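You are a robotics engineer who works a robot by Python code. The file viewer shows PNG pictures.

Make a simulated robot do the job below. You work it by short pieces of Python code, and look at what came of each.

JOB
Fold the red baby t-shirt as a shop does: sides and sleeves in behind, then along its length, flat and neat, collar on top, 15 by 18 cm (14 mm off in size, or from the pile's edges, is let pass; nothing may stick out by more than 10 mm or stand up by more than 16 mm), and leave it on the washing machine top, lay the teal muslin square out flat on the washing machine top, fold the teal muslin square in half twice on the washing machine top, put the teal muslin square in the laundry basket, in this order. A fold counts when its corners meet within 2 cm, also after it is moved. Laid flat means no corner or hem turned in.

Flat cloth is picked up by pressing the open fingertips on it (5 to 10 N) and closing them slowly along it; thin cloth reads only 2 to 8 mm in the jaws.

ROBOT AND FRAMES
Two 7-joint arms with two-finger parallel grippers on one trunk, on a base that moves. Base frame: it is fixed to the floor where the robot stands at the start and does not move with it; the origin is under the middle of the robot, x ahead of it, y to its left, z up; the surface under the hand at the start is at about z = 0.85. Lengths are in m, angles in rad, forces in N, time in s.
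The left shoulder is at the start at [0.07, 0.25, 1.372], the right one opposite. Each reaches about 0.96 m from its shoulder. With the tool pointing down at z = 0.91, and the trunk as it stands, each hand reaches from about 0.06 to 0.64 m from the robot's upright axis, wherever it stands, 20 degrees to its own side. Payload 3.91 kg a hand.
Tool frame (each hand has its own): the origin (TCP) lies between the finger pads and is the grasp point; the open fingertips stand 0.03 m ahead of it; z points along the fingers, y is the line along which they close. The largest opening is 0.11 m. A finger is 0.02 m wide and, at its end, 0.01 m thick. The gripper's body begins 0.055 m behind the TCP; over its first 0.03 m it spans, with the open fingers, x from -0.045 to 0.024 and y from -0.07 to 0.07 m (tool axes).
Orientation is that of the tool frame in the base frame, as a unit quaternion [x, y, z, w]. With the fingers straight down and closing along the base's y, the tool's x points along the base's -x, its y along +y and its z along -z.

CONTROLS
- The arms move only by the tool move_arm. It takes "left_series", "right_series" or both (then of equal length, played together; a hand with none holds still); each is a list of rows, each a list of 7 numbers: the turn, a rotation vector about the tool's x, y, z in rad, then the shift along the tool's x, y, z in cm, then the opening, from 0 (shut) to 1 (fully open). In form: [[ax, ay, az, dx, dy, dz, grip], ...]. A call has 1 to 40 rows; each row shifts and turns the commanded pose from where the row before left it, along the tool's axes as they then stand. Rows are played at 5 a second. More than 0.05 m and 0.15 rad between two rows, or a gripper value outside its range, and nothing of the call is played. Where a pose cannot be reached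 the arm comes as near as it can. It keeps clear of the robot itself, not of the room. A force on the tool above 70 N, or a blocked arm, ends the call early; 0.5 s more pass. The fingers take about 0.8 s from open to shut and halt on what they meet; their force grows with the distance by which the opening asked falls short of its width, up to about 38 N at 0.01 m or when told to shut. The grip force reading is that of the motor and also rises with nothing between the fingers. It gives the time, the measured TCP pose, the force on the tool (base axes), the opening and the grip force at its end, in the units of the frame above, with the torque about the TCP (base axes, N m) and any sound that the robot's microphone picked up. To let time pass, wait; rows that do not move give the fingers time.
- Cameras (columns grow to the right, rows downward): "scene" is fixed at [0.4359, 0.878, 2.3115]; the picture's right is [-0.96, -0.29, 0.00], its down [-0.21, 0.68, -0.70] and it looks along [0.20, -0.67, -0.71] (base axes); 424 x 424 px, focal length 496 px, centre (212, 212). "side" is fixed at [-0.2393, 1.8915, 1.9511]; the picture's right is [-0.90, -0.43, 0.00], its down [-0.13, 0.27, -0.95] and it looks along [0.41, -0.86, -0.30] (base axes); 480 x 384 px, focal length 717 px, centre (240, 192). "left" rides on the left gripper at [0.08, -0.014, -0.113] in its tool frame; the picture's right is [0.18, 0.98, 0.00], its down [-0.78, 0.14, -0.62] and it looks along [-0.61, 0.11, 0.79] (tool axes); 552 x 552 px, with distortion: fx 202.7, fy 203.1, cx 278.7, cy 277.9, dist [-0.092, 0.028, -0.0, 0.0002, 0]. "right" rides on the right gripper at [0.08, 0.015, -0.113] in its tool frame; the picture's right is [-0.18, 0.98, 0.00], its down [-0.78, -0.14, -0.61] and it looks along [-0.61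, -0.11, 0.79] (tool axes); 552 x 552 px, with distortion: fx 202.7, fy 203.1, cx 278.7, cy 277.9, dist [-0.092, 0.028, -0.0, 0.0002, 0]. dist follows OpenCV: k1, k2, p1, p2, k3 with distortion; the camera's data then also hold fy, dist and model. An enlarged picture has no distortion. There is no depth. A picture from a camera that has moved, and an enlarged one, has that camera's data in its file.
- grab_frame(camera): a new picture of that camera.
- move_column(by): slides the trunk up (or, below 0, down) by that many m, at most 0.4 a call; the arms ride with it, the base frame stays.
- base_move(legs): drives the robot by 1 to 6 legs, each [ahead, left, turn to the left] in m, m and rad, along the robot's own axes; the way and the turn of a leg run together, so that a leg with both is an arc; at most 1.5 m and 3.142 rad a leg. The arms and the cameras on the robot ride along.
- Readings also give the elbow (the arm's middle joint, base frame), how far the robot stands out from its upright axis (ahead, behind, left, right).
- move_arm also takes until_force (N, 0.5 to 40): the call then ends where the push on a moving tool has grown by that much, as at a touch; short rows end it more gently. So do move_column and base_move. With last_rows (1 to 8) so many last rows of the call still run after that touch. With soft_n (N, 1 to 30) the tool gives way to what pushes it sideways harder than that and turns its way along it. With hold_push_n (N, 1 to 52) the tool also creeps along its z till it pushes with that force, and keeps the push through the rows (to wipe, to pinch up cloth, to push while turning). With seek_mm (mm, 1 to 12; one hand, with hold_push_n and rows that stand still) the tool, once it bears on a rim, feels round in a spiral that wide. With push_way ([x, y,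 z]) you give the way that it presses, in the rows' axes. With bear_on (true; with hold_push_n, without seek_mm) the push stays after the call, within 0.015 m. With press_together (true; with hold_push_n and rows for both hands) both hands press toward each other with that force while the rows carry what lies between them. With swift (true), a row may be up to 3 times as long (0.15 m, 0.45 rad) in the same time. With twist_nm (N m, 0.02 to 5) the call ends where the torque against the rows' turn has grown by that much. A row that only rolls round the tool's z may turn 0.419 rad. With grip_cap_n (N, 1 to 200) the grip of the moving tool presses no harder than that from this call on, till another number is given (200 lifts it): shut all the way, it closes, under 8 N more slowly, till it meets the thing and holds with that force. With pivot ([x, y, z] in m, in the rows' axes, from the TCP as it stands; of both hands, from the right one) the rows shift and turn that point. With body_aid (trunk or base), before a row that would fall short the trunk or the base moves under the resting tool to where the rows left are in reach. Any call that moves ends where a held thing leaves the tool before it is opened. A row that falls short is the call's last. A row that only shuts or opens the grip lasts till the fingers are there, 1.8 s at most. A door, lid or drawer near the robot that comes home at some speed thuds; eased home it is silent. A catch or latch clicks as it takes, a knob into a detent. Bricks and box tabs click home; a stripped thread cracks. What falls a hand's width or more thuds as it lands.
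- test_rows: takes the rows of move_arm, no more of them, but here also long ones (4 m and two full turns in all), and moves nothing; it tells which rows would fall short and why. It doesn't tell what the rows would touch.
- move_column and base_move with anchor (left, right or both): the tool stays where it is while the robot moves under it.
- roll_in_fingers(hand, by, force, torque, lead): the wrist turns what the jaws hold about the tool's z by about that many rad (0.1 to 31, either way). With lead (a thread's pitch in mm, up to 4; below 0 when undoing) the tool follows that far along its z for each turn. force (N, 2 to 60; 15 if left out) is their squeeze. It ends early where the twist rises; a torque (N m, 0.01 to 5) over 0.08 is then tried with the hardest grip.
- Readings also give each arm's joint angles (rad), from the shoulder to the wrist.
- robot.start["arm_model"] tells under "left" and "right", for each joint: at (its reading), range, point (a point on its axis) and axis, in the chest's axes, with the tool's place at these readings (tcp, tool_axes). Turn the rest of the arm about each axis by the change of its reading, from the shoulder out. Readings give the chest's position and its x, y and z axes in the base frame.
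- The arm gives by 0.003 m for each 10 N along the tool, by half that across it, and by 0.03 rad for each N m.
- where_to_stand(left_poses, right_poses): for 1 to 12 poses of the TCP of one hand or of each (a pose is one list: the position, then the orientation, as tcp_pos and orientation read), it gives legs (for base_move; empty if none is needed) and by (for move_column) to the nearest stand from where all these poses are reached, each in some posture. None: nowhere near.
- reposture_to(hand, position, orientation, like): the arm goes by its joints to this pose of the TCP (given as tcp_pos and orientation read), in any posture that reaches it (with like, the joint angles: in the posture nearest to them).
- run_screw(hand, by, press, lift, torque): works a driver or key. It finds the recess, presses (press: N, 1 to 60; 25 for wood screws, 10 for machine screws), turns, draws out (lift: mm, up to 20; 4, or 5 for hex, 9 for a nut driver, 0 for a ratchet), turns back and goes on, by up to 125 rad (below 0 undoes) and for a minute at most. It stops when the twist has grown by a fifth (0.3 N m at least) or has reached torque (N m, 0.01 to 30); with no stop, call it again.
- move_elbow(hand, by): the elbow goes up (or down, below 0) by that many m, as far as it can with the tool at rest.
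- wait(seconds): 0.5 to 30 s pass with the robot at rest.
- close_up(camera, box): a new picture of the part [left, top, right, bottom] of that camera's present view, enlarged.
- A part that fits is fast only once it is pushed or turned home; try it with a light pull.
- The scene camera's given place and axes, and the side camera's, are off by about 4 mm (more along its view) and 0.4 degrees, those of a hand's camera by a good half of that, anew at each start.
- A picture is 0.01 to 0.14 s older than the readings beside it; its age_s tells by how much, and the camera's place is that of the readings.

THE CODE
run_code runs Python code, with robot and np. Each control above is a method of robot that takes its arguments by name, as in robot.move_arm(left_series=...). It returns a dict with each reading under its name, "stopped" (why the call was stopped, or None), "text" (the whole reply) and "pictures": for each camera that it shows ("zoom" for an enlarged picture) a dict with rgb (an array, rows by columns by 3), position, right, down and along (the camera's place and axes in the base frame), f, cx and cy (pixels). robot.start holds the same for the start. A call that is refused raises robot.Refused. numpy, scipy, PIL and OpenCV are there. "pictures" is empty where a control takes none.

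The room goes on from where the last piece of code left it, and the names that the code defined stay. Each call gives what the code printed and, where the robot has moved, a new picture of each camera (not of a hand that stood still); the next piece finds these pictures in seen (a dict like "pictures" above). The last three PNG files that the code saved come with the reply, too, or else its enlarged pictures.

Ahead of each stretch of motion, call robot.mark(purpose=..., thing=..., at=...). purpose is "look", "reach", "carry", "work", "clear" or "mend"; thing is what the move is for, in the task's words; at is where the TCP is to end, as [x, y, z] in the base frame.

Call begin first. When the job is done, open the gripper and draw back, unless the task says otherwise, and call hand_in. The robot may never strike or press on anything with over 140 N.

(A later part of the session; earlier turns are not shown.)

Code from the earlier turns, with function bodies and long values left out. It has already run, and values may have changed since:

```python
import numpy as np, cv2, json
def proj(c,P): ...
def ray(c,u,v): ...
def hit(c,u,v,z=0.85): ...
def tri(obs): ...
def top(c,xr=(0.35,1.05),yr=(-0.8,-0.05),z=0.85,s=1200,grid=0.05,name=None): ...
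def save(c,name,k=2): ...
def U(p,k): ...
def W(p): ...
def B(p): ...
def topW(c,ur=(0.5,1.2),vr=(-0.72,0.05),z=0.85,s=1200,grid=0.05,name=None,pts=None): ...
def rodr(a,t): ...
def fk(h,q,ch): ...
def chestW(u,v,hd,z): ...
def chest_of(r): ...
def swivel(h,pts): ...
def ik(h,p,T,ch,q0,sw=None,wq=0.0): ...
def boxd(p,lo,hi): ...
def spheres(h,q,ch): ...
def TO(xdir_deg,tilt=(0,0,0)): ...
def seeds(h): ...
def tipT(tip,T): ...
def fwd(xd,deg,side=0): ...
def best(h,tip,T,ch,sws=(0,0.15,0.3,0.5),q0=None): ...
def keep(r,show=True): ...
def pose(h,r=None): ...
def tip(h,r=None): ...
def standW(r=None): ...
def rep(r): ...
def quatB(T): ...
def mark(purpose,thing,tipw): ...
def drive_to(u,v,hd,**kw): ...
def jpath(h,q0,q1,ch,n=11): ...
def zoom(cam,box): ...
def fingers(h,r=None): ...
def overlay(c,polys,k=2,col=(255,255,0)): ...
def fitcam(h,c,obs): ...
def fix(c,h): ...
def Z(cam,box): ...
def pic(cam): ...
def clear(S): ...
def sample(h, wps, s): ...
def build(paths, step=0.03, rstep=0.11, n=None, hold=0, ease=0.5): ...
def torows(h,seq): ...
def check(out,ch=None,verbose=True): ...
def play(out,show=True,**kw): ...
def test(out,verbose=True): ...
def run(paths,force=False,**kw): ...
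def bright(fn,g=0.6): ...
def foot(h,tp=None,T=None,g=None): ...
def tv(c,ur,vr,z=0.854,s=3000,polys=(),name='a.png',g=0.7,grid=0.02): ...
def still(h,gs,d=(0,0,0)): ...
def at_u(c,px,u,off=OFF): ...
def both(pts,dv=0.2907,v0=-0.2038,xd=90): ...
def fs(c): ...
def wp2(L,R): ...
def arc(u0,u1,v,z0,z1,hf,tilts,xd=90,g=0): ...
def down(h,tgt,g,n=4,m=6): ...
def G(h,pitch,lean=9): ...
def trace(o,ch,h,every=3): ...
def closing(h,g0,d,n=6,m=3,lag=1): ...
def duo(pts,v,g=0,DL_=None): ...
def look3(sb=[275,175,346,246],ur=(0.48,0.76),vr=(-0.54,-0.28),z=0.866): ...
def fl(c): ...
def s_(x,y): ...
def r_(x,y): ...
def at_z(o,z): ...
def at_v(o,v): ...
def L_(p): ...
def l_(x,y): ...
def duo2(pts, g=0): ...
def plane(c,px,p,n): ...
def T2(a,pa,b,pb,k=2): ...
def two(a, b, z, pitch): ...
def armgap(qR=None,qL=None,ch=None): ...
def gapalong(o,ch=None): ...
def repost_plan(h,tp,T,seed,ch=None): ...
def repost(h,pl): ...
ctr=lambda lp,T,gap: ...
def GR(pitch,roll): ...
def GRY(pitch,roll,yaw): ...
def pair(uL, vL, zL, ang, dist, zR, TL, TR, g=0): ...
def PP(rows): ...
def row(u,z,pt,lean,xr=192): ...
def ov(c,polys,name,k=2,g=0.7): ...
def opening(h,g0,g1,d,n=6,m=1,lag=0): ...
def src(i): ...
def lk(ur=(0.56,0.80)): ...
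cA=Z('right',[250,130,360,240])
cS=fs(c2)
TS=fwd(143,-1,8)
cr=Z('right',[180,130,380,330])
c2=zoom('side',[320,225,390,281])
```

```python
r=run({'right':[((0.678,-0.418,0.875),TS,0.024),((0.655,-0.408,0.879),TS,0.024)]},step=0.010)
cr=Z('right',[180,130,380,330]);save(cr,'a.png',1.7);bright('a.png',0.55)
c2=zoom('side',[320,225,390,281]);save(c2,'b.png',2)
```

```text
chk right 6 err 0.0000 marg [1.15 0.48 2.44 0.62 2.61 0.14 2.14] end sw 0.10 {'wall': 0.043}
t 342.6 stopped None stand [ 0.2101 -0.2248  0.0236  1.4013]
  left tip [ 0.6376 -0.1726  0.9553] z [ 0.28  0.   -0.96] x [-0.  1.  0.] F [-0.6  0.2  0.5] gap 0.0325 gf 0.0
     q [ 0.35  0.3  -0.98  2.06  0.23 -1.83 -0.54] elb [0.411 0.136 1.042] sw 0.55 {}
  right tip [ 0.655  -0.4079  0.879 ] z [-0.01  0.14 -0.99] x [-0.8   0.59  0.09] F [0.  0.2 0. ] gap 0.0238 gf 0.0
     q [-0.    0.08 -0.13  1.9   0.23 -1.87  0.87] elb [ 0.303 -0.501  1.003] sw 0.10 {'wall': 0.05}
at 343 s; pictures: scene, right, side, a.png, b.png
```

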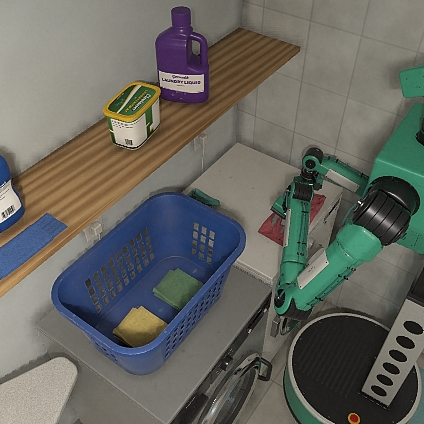

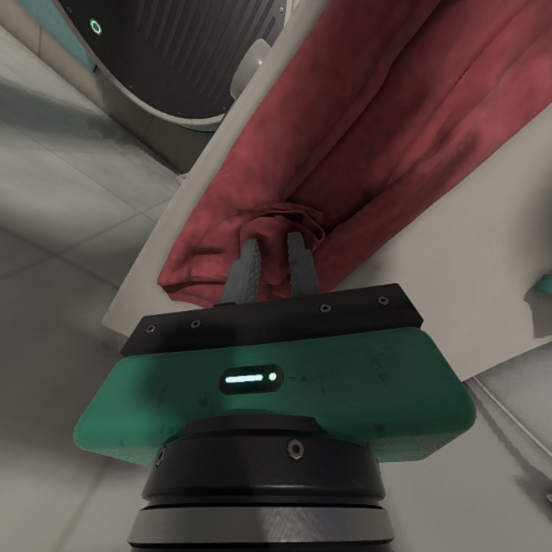

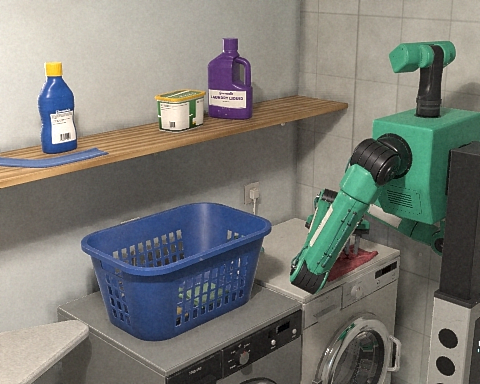

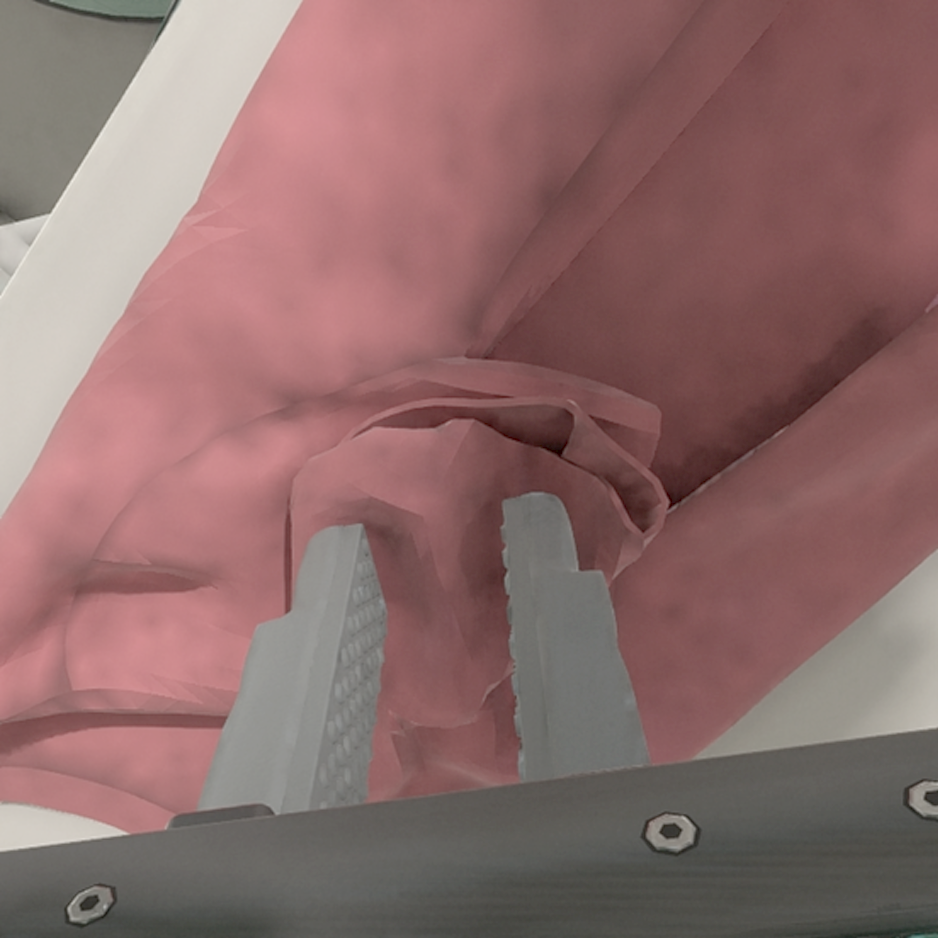

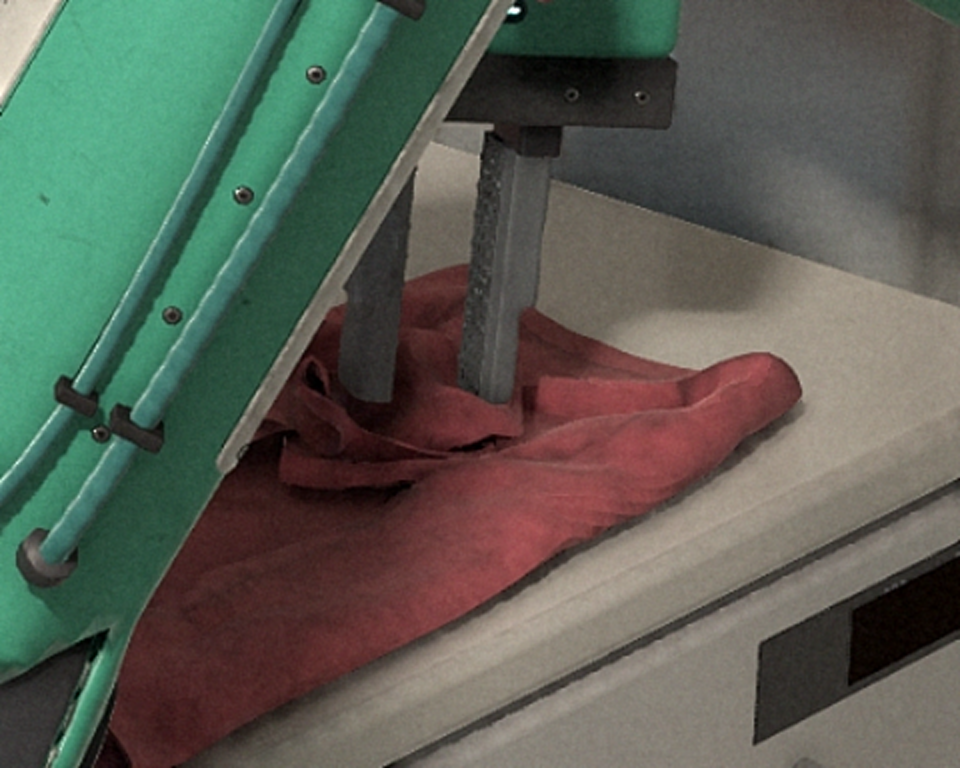

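```python
r=run({'right':[((0.645,-0.403,0.879),TS,0.034),((0.636,-0.401,0.888),TS,0.040),((0.634,-0.42,0.935),fwd(150,8,4),0.040)]},step=0.012)
cr=Z('right',[180,130,380,330]);save(cr,'a.png',1.7);bright('a.png',0.55)
c2=zoom('side',[320,225,390,281]);save(c2,'b.png',2)
tv(pic('right'),(0.56,0.78),(-0.56,-0.28),z=0.864,name='c.png',g=0.55);
```

```text
chk right 8 err 0.0000 marg [1.08 0.48 2.39 0.38 2.64 0.11 2.12] end sw 0.17 {'wall': 0.022}
t 344.7 stopped None stand [ 0.2101 -0.2248  0.0236  1.4011]
  left tip [ 0.6377 -0.1728  0.9554] z [ 0.28  0.   -0.96] x [-0.  1.  0.] F [-0.5  0.2  0.7] gap 0.0325 gf 0.0
     q [ 0.35  0.3  -0.98  2.06  0.23 -1.83 -0.54] elb [0.411 0.136 1.042] sw 0.55 {}
  right tip [ 0.6348 -0.4205  0.9349] z [ 0.14  0.07 -0.99] x [-0.86  0.51 -0.09] F [-0.1 -0.  -0.1] gap 0.0397 gf 0.0
     q [-0.08  0.15 -0.18  2.14  0.18 -1.88  0.82] elb [ 0.275 -0.527  1.005] sw 0.17 {'wall': 0.024}
at 345 s; pictures: scene, right, side, a.png, b.png, c.png
```

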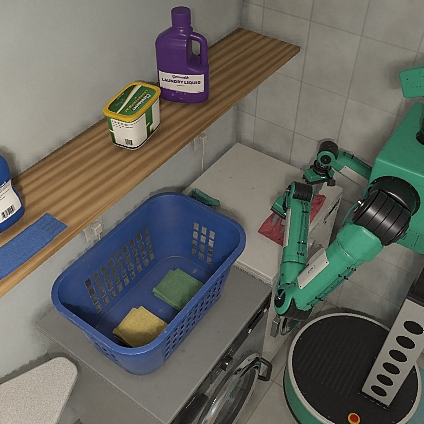

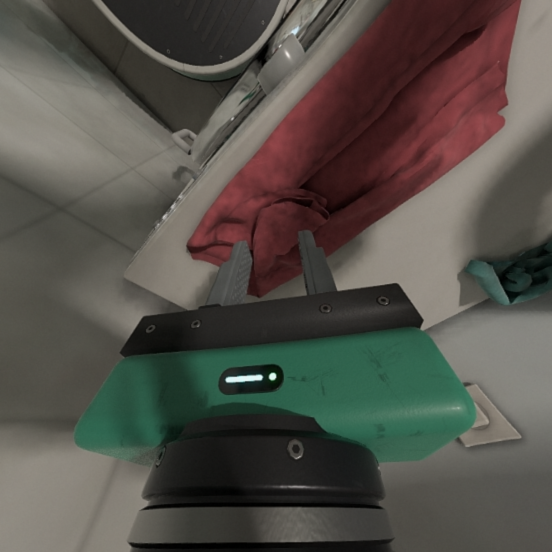

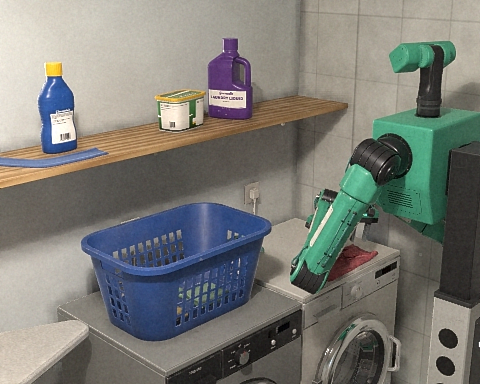

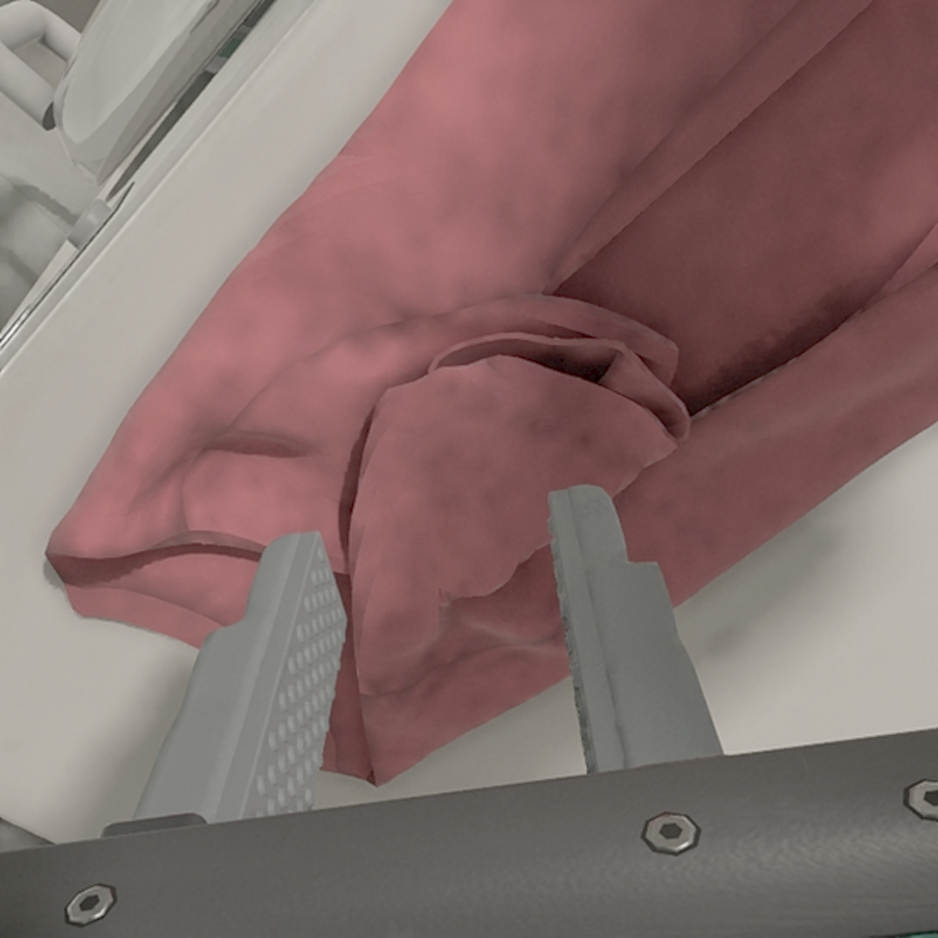

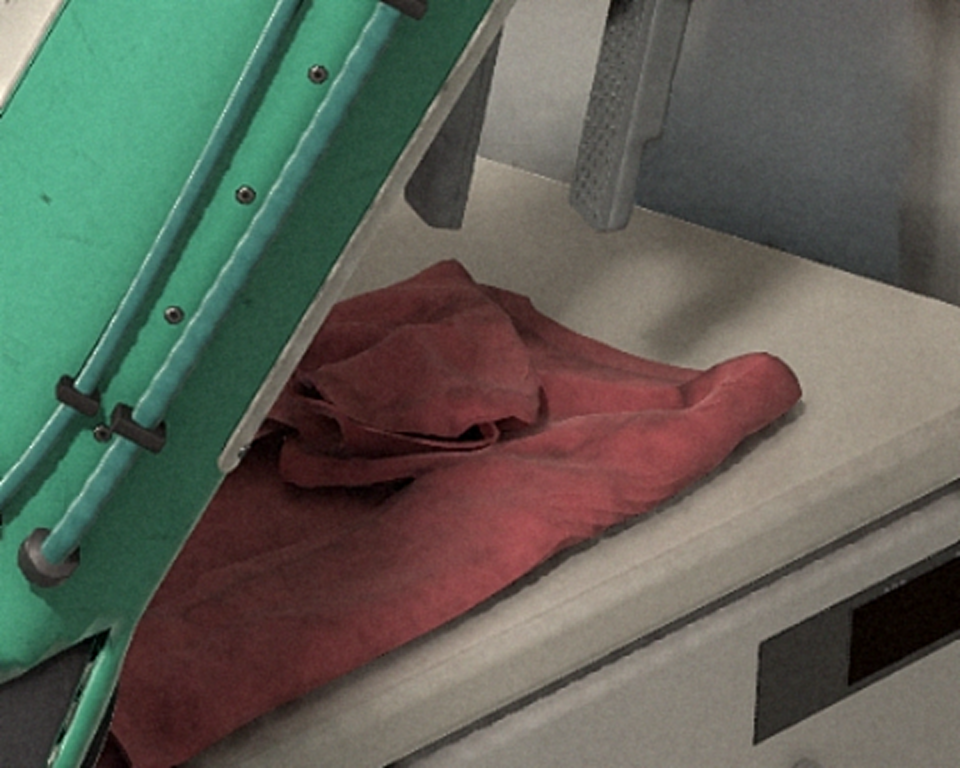

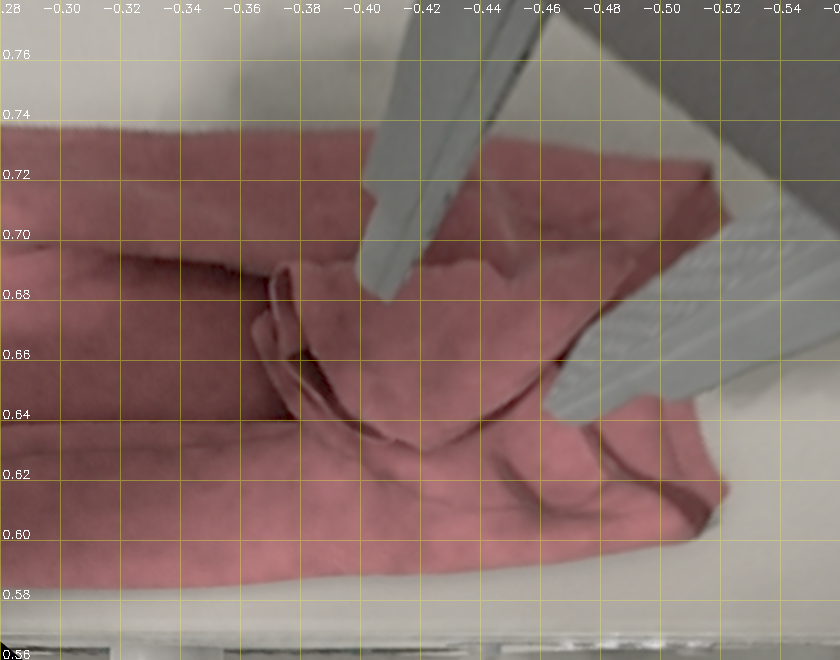

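```python
TS2=fwd(135,0,0)
r=run({'right':[((0.668,-0.398,0.905),TS2,0.012),((0.674,-0.392,0.880),TS2,0.012),((0.672,-0.392,0.866),TS2,0.012)]},step=0.015)
cr=Z('right',[180,130,380,330]);save(cr,'a.png',1.4);bright('a.png',0.55)
if r and r['right_wrist_force'][2]<4:
    r=run({'right':[((0.660,-0.391,0.8655),TS2,0.012),((0.648,-0.391,0.8655),TS2,0.012)]},step=0.007)
cr=Z('right',[180,130,380,330]);save(cr,'b.png',1.7);bright('b.png',0.55)
c2=zoom('side',[320,225,390,281]);save(c2,'c.png',2)
```

```text
chk right 8 err 0.0000 marg [1.11 0.43 2.36 0.41 2.71 0.05 1.98] end sw 0.04 {'wall': 0.032}
t 346.7 stopped None stand [ 0.2101 -0.2248  0.0236  1.4012]
  left tip [ 0.6375 -0.1726  0.9553] z [ 0.28  0.   -0.96] x [-0.  1.  0.] F [-0.2  0.2  0.7] gap 0.0325 gf 0.0
     q [ 0.35  0.3  -0.98  2.06  0.23 -1.83 -0.54] elb [0.411 0.136 1.042] sw 0.55 {}
  right tip [ 0.6715 -0.3912  0.8664] z [-0.  0. -1.] x [-0.71  0.7   0.  ] F [-0.3  0.1  0.6] gap 0.0113 gf 0.0
     q [ 0.04  0.02 -0.2   1.82  0.03 -1.86  1.02] elb [ 0.319 -0.474  1.003] sw 0.04 {'wall': 0.076}
 chk right 5 err 0.0000 marg [1.14 0.42 2.36 0.64 2.83 0.15 1.98] end sw 0.03 {}
t 348.1 stopped None stand [ 0.2101 -0.2248  0.0236  1.4012]
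  left tip [ 0.6376 -0.1726  0.9553] z [ 0.28  0.   -0.96] x [-0.  1.  0.] F [-0.1  0.3  1. ] gap 0.0325 gf 0.1
     q [ 0.35  0.3  -0.98  2.06  0.23 -1.83 -0.54] elb [0.411 0.136 1.042] sw 0.55 {}
  right tip [ 0.6486 -0.3908  0.8655] z [ 0.    0.01 -1.  ] x [-0.7   0.71  0.  ] F [-0.3  0.1  0.5] gap 0.0113 gf 0.5
     q [-0.02  0.02 -0.2   1.88  0.02 -1.85  1.02] elb [ 0.295 -0.476  1.001] sw 0.02 {'wall': 0.076}
at 349 s; pictures: scene, right, side, a.png, b.png, c.png
```

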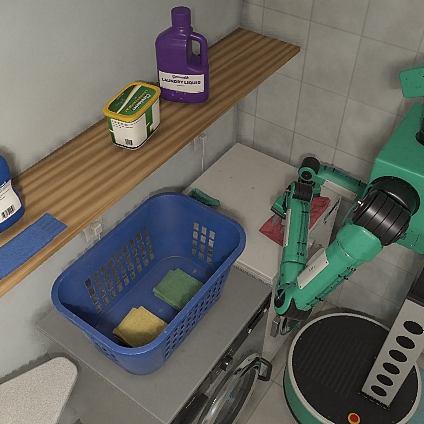

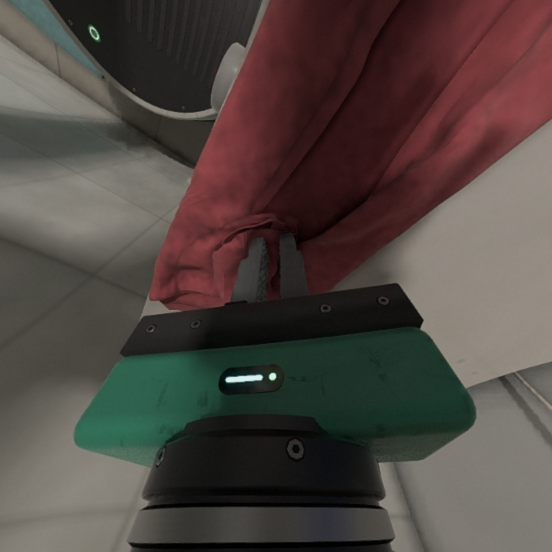

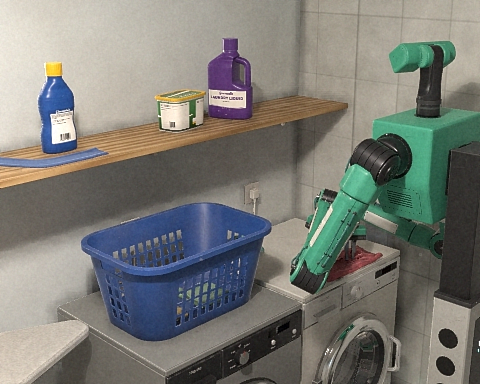

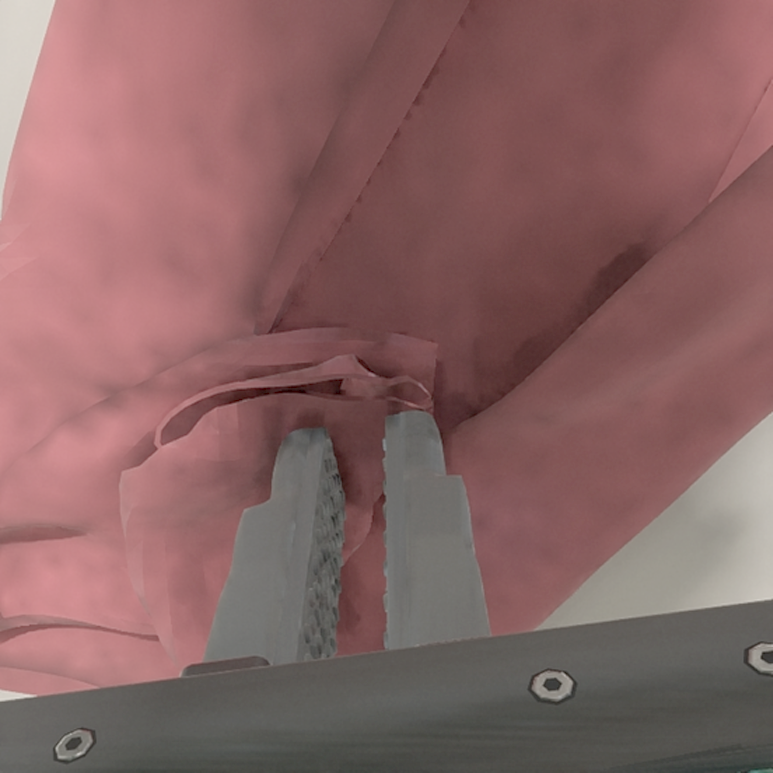

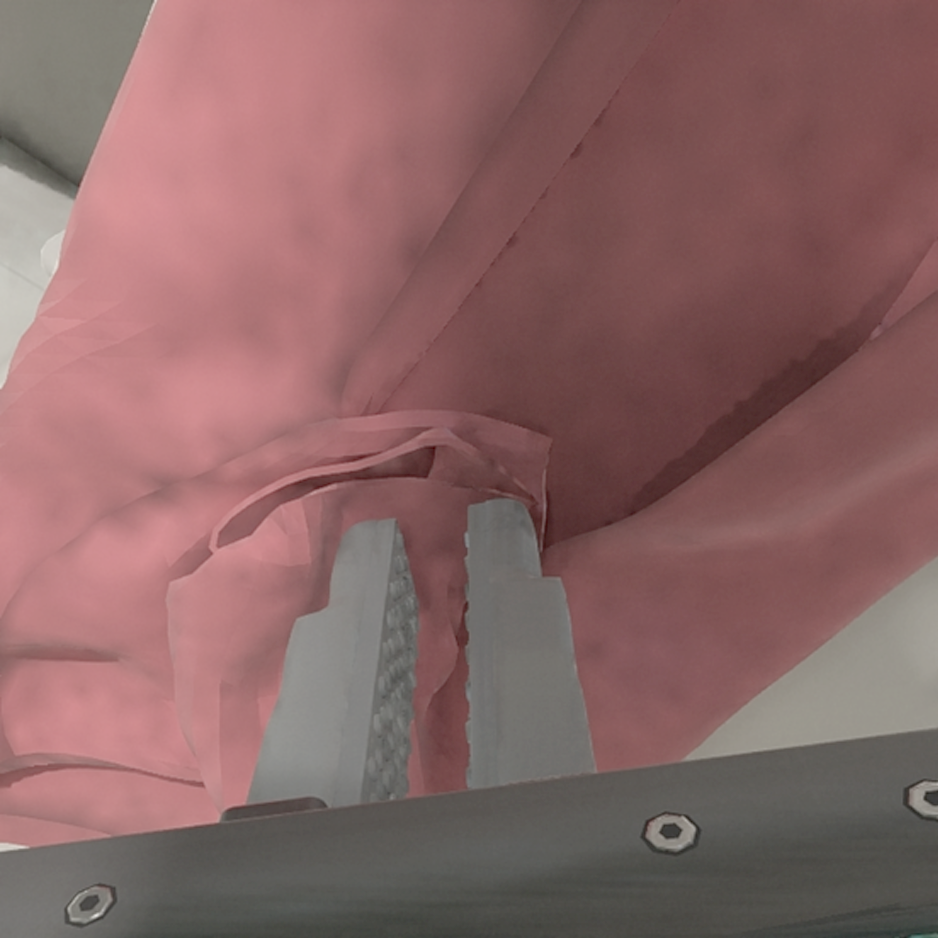

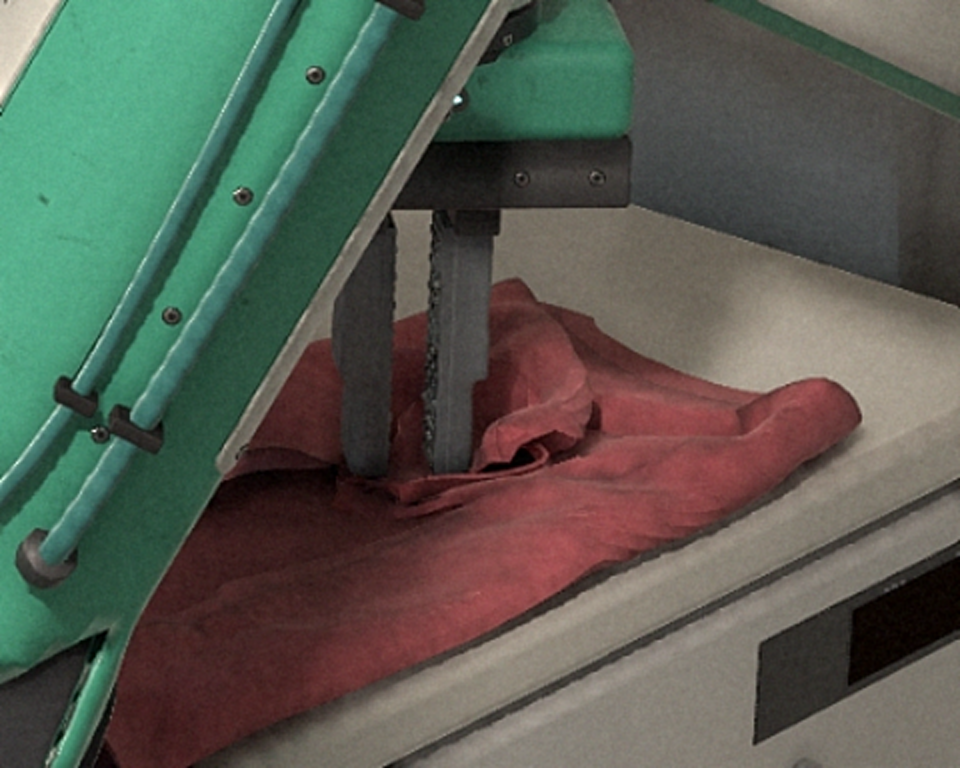

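```python
r=run({'right':[((0.668,-0.391,0.8655),TS2,0.012),((0.684,-0.391,0.8655),TS2,0.012)]},step=0.012,show=False)
r=run({'right':[((0.684,-0.392,0.89),TS2,0.014),((0.665,-0.415,0.935),fwd(118,12),0.03)]},step=0.02)
cA=Z('right',[190,110,390,310]);save(cA,'a.png',2);bright('a.png',0.55)
c2=zoom('side',[320,225,390,281]);save(c2,'b.png',2);cS=fs(c2)
tv(pic('right'),(0.56,0.78),(-0.56,-0.28),z=0.866,name='c.png',g=0.55);
```

```text
chk right 4 err 0.0000 marg [1.15 0.42 2.37 0.66 2.83 0.16 1.98] end sw 0.04 {}
 chk right 6 err 0.0000 marg [1.1  0.38 2.36 0.43 2.81 0.1  1.79] end sw -0.03 {}
t 352.3 stopped None stand [ 0.2101 -0.2248  0.0236  1.4017]
  left tip [ 0.6374 -0.1725  0.9554] z [ 0.28  0.   -0.96] x [-0.  1.  0.] F [0.2 0.8 0.6] gap 0.0325 gf 0.0
     q [ 0.35  0.3  -0.98  2.06  0.23 -1.82 -0.54] elb [0.411 0.136 1.043] sw 0.55 {}
  right tip [ 0.6648 -0.4151  0.9355] z [ 0.21  0.   -0.98] x [-0.46  0.88 -0.09] F [ 0.1 -0.1  0.2] gap 0.0299 gf 0.0
     q [-0.06 -0.02 -0.12  2.1  -0.06 -1.83  1.2 ] elb [ 0.281 -0.46   1.002] sw -0.03 {}
at 352 s; pictures: scene, right, side, a.png, b.png, c.png
```

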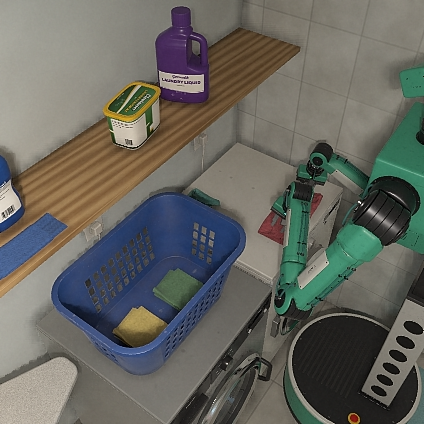

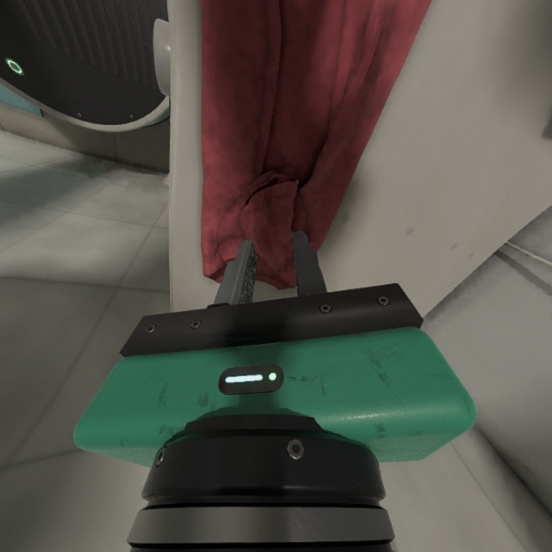

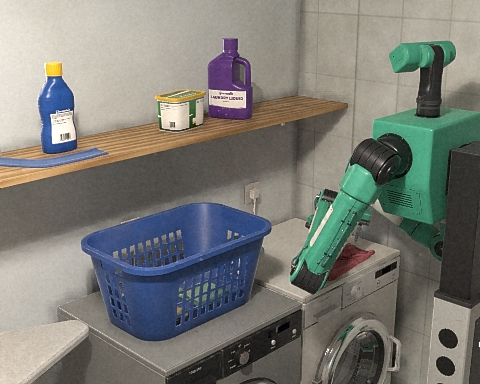

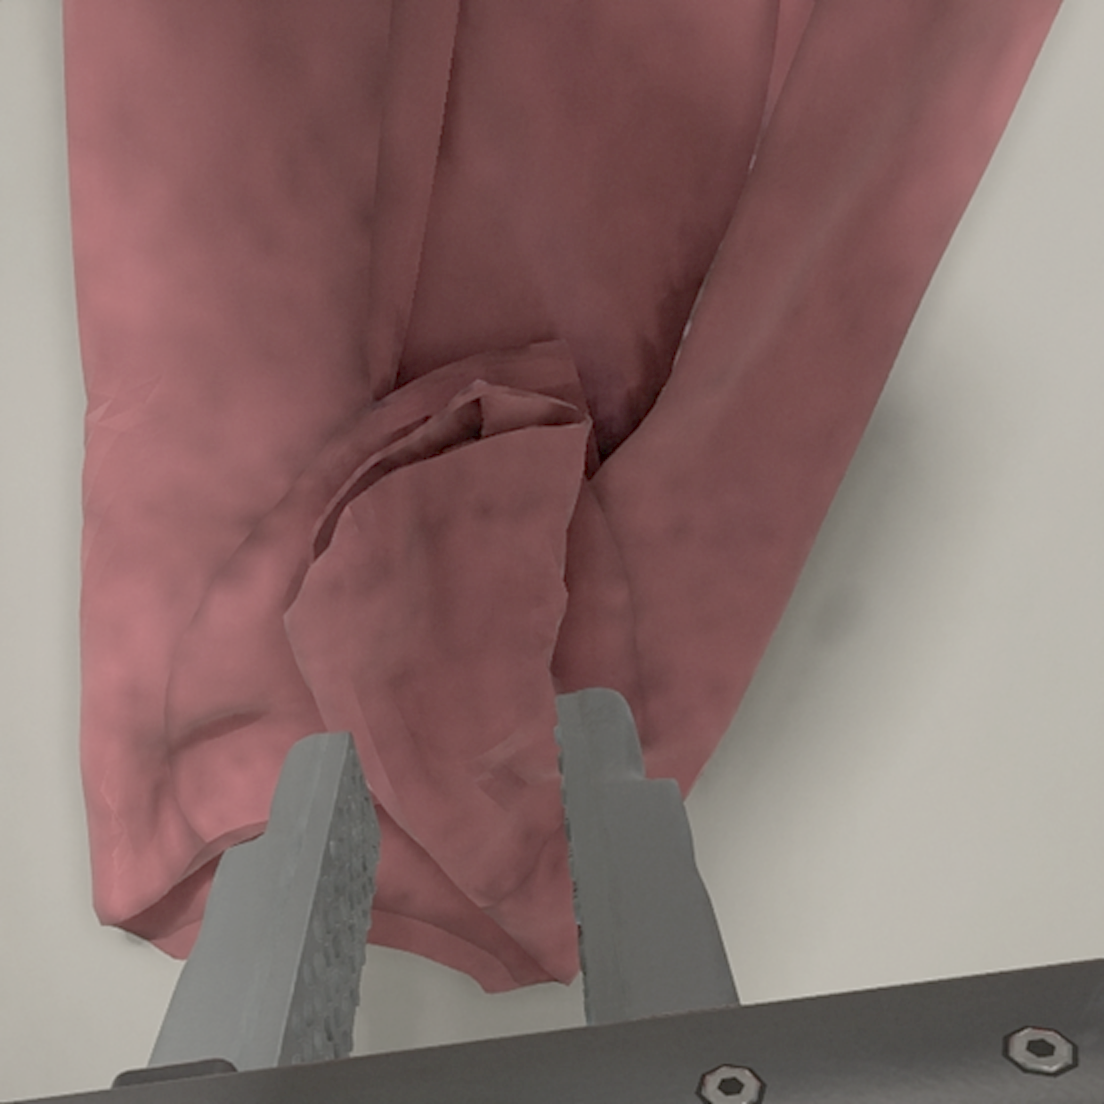

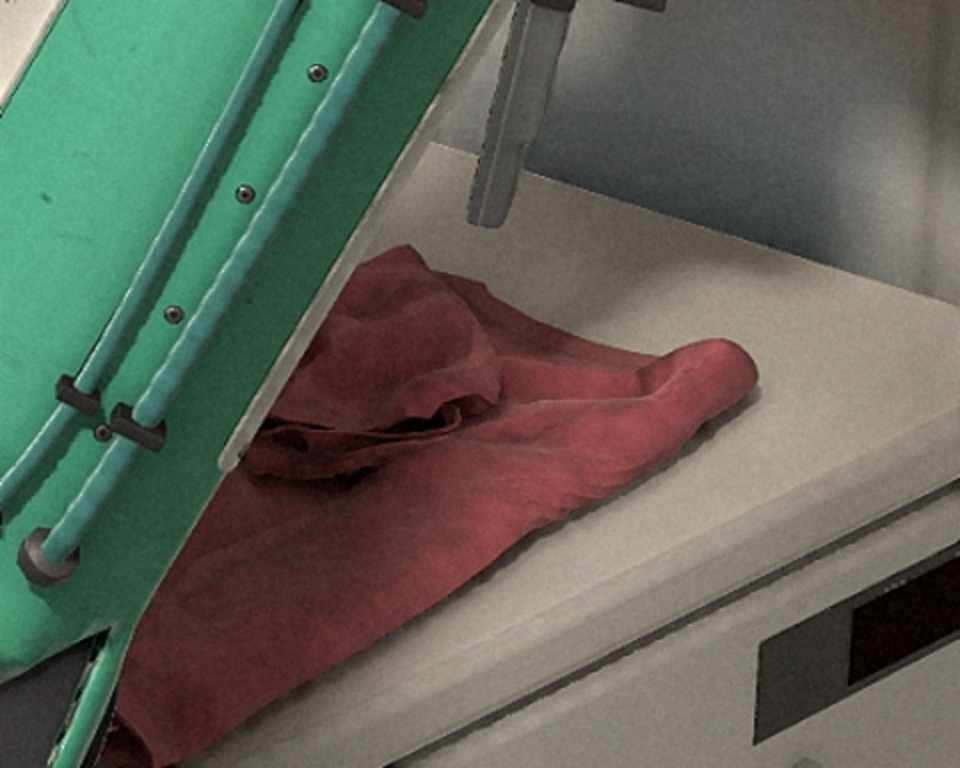

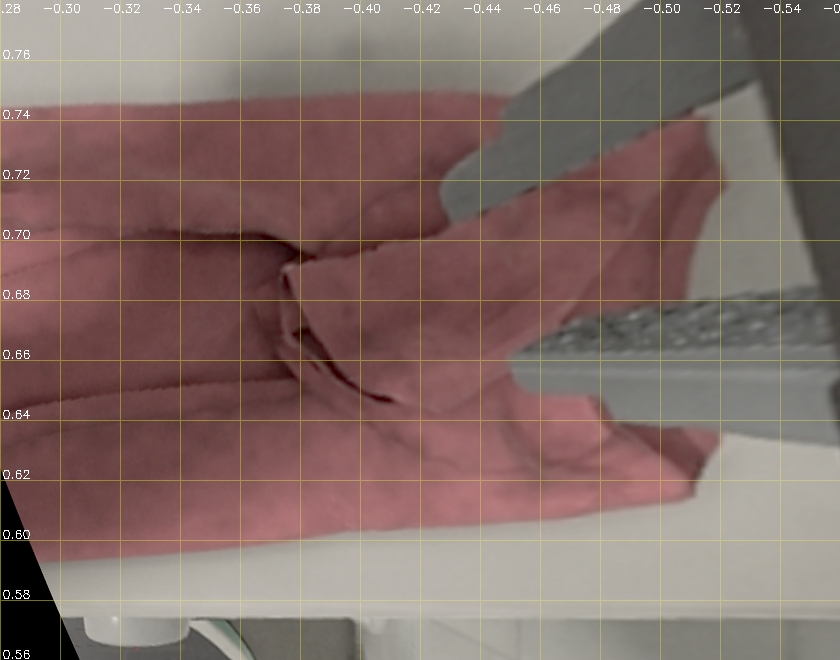

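```python
print(T2(cA,(287,618),cS,(497,395)),T2(cA,(350,508),cS,(437,385)),T2(cA,(570,980),cS,(408,246)),T2(cA,(100,920),cS,(740,345)))
TS3=fwd(141,0,0)
r=run({'right':[((0.656,-0.422,0.905),TS3,0.024),((0.655,-0.4225,0.888),TS3,0.024)]},step=0.015)
cr=Z('right',[200,150,360,310]);ov(cr,foot('right',np.r_[tip('right')[:2],0.874]),'a.png',2,0.55)
c2=zoom('side',[320,225,390,281]);save(c2,'b.png',2)
```

```text
(array([ 0.6409, -0.4236,  0.8754]), 4.0) (array([ 0.6451, -0.398 ,  0.8851]), 6.6) (array([ 0.7385, -0.5145,  0.8681]), 4.0) (array([ 0.6141, -0.5059,  0.8738]), 2.9)
 chk right 7 err 0.0000 marg [1.11 0.4  2.39 0.44 2.76 0.05 1.84] end sw 0.12 {'wall': 0.046}
t 354.5 stopped None stand [ 0.2101 -0.2248  0.0236  1.4013]
  left tip [ 0.6377 -0.1726  0.9553] z [ 0.28  0.   -0.96] x [-0.  1.  0.] F [0.1 0.4 0.4] gap 0.0325 gf 0.0
     q [ 0.35  0.3  -0.98  2.06  0.23 -1.83 -0.54] elb [0.411 0.136 1.042] sw 0.55 {}
  right tip [ 0.6547 -0.4226  0.8876] z [-0.   -0.01 -1.  ] x [-0.78  0.63 -0.  ] F [-0.3  0.1 -0.3] gap 0.0238 gf 0.0
     q [ 0.01  0.1  -0.19  1.93  0.1  -1.91  0.93] elb [ 0.308 -0.507  1.004] sw 0.13 {'wall': 0.044}
at 355 s; pictures: scene, right, side, a.png, b.png
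```

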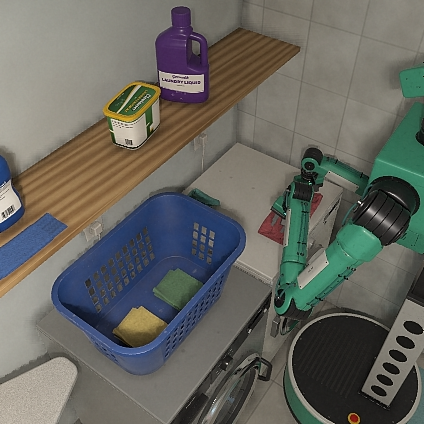

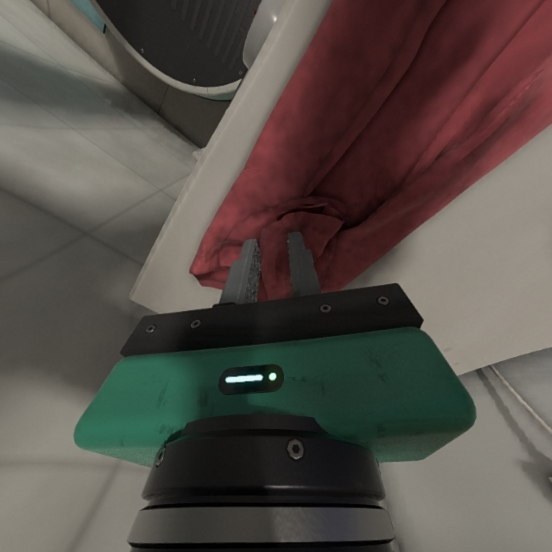

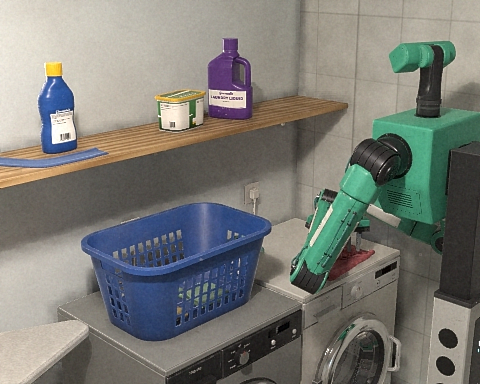

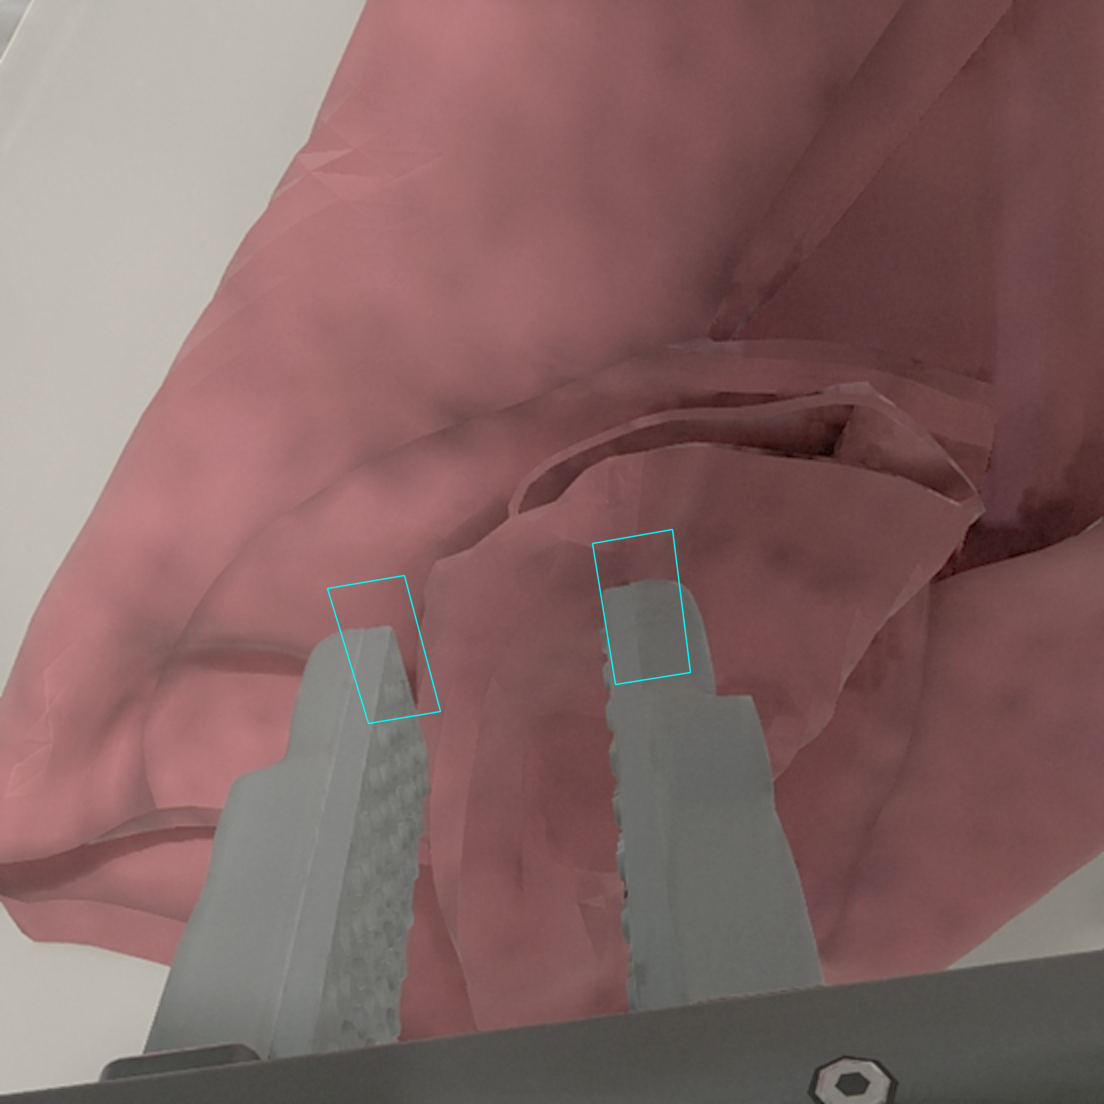

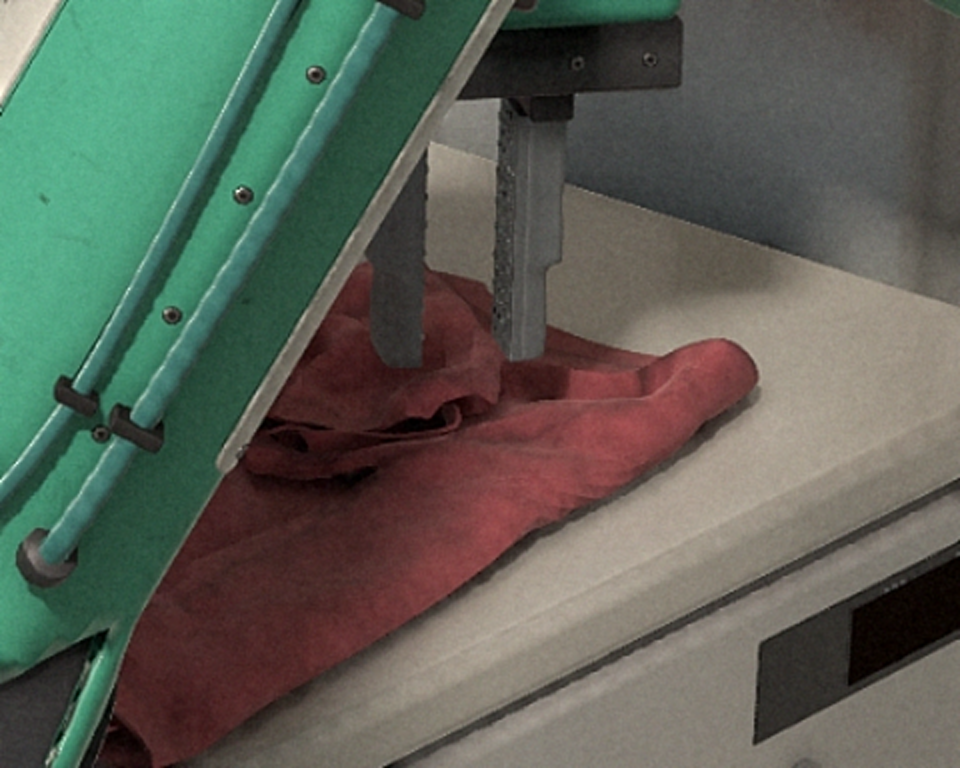

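```python
r=run({'right':[((0.6505,-0.423,0.871),TS3,0.024)]},step=0.01,show=False)
r=run({'right':[((0.6505,-0.423,0.871),TS3,0.012),((0.6505,-0.423,0.871),TS3,0.0)]},n=4,hold=2)
r=run({'right':[((0.648,-0.427,0.890),TS3,0.0)]},step=0.01)
cr=Z('right',[200,150,360,310]);save(cr,'a.png',1.7);bright('a.png',0.55)
c2=zoom('side',[320,225,390,281]);save(c2,'b.png',2)
```

```text
chk right 3 err 0.0000 marg [1.14 0.5  2.38 0.6  2.76 0.11 2.08] end sw 0.13 {'wall': 0.042}
 chk right 6 err 0.0000 marg [1.14 0.5  2.38 0.62 2.76 0.14 2.08] end sw 0.13 {'wall': 0.043}
t 357.1 stopped None stand [ 0.2101 -0.2248  0.0236  1.4013]
  left tip [ 0.6377 -0.1726  0.9553] z [ 0.28  0.   -0.96] x [-0.  1.  0.] F [-0.1  0.6  0.3] gap 0.0325 gf 0.1
     q [ 0.35  0.3  -0.98  2.06  0.23 -1.83 -0.54] elb [0.411 0.136 1.042] sw 0.55 {}
  right tip [ 0.6503 -0.4234  0.8714] z [-0.01  0.   -1.  ] x [-0.78  0.63  0.01] F [-0.2  0.2  0.4] gap 0.0026 gf 37.7
     q [-0.01  0.1  -0.18  1.9   0.11 -1.87  0.92] elb [ 0.299 -0.508  1.003] sw 0.13 {'wall': 0.043}
 chk right 3 err 0.0000 marg [1.15 0.51 2.39 0.57 2.75 0.09 2.08] end sw 0.14 {'wall': 0.04}
t 358.1 stopped None stand [ 0.2101 -0.2248  0.0236  1.4013]
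  left tip [ 0.6376 -0.1728  0.9553] z [ 0.28  0.   -0.96] x [-0.  1.  0.] F [-0.   0.3  0.4] gap 0.0325 gf 0.1
     q [ 0.35  0.3  -0.98  2.06  0.23 -1.83 -0.54] elb [0.411 0.136 1.042] sw 0.55 {}
  right tip [ 0.6483 -0.4272  0.8902] z [ 0.  0. -1.] x [-0.78  0.63  0.  ] F [-0.2 -0.1 -0.3] gap 0.0026 gf 38.1
     q [-0.01  0.11 -0.18  1.95  0.11 -1.92  0.92] elb [ 0.302 -0.51   1.003] sw 0.13 {'wall': 0.041}
at 358 s; pictures: scene, right, side, a.png, b.png
```

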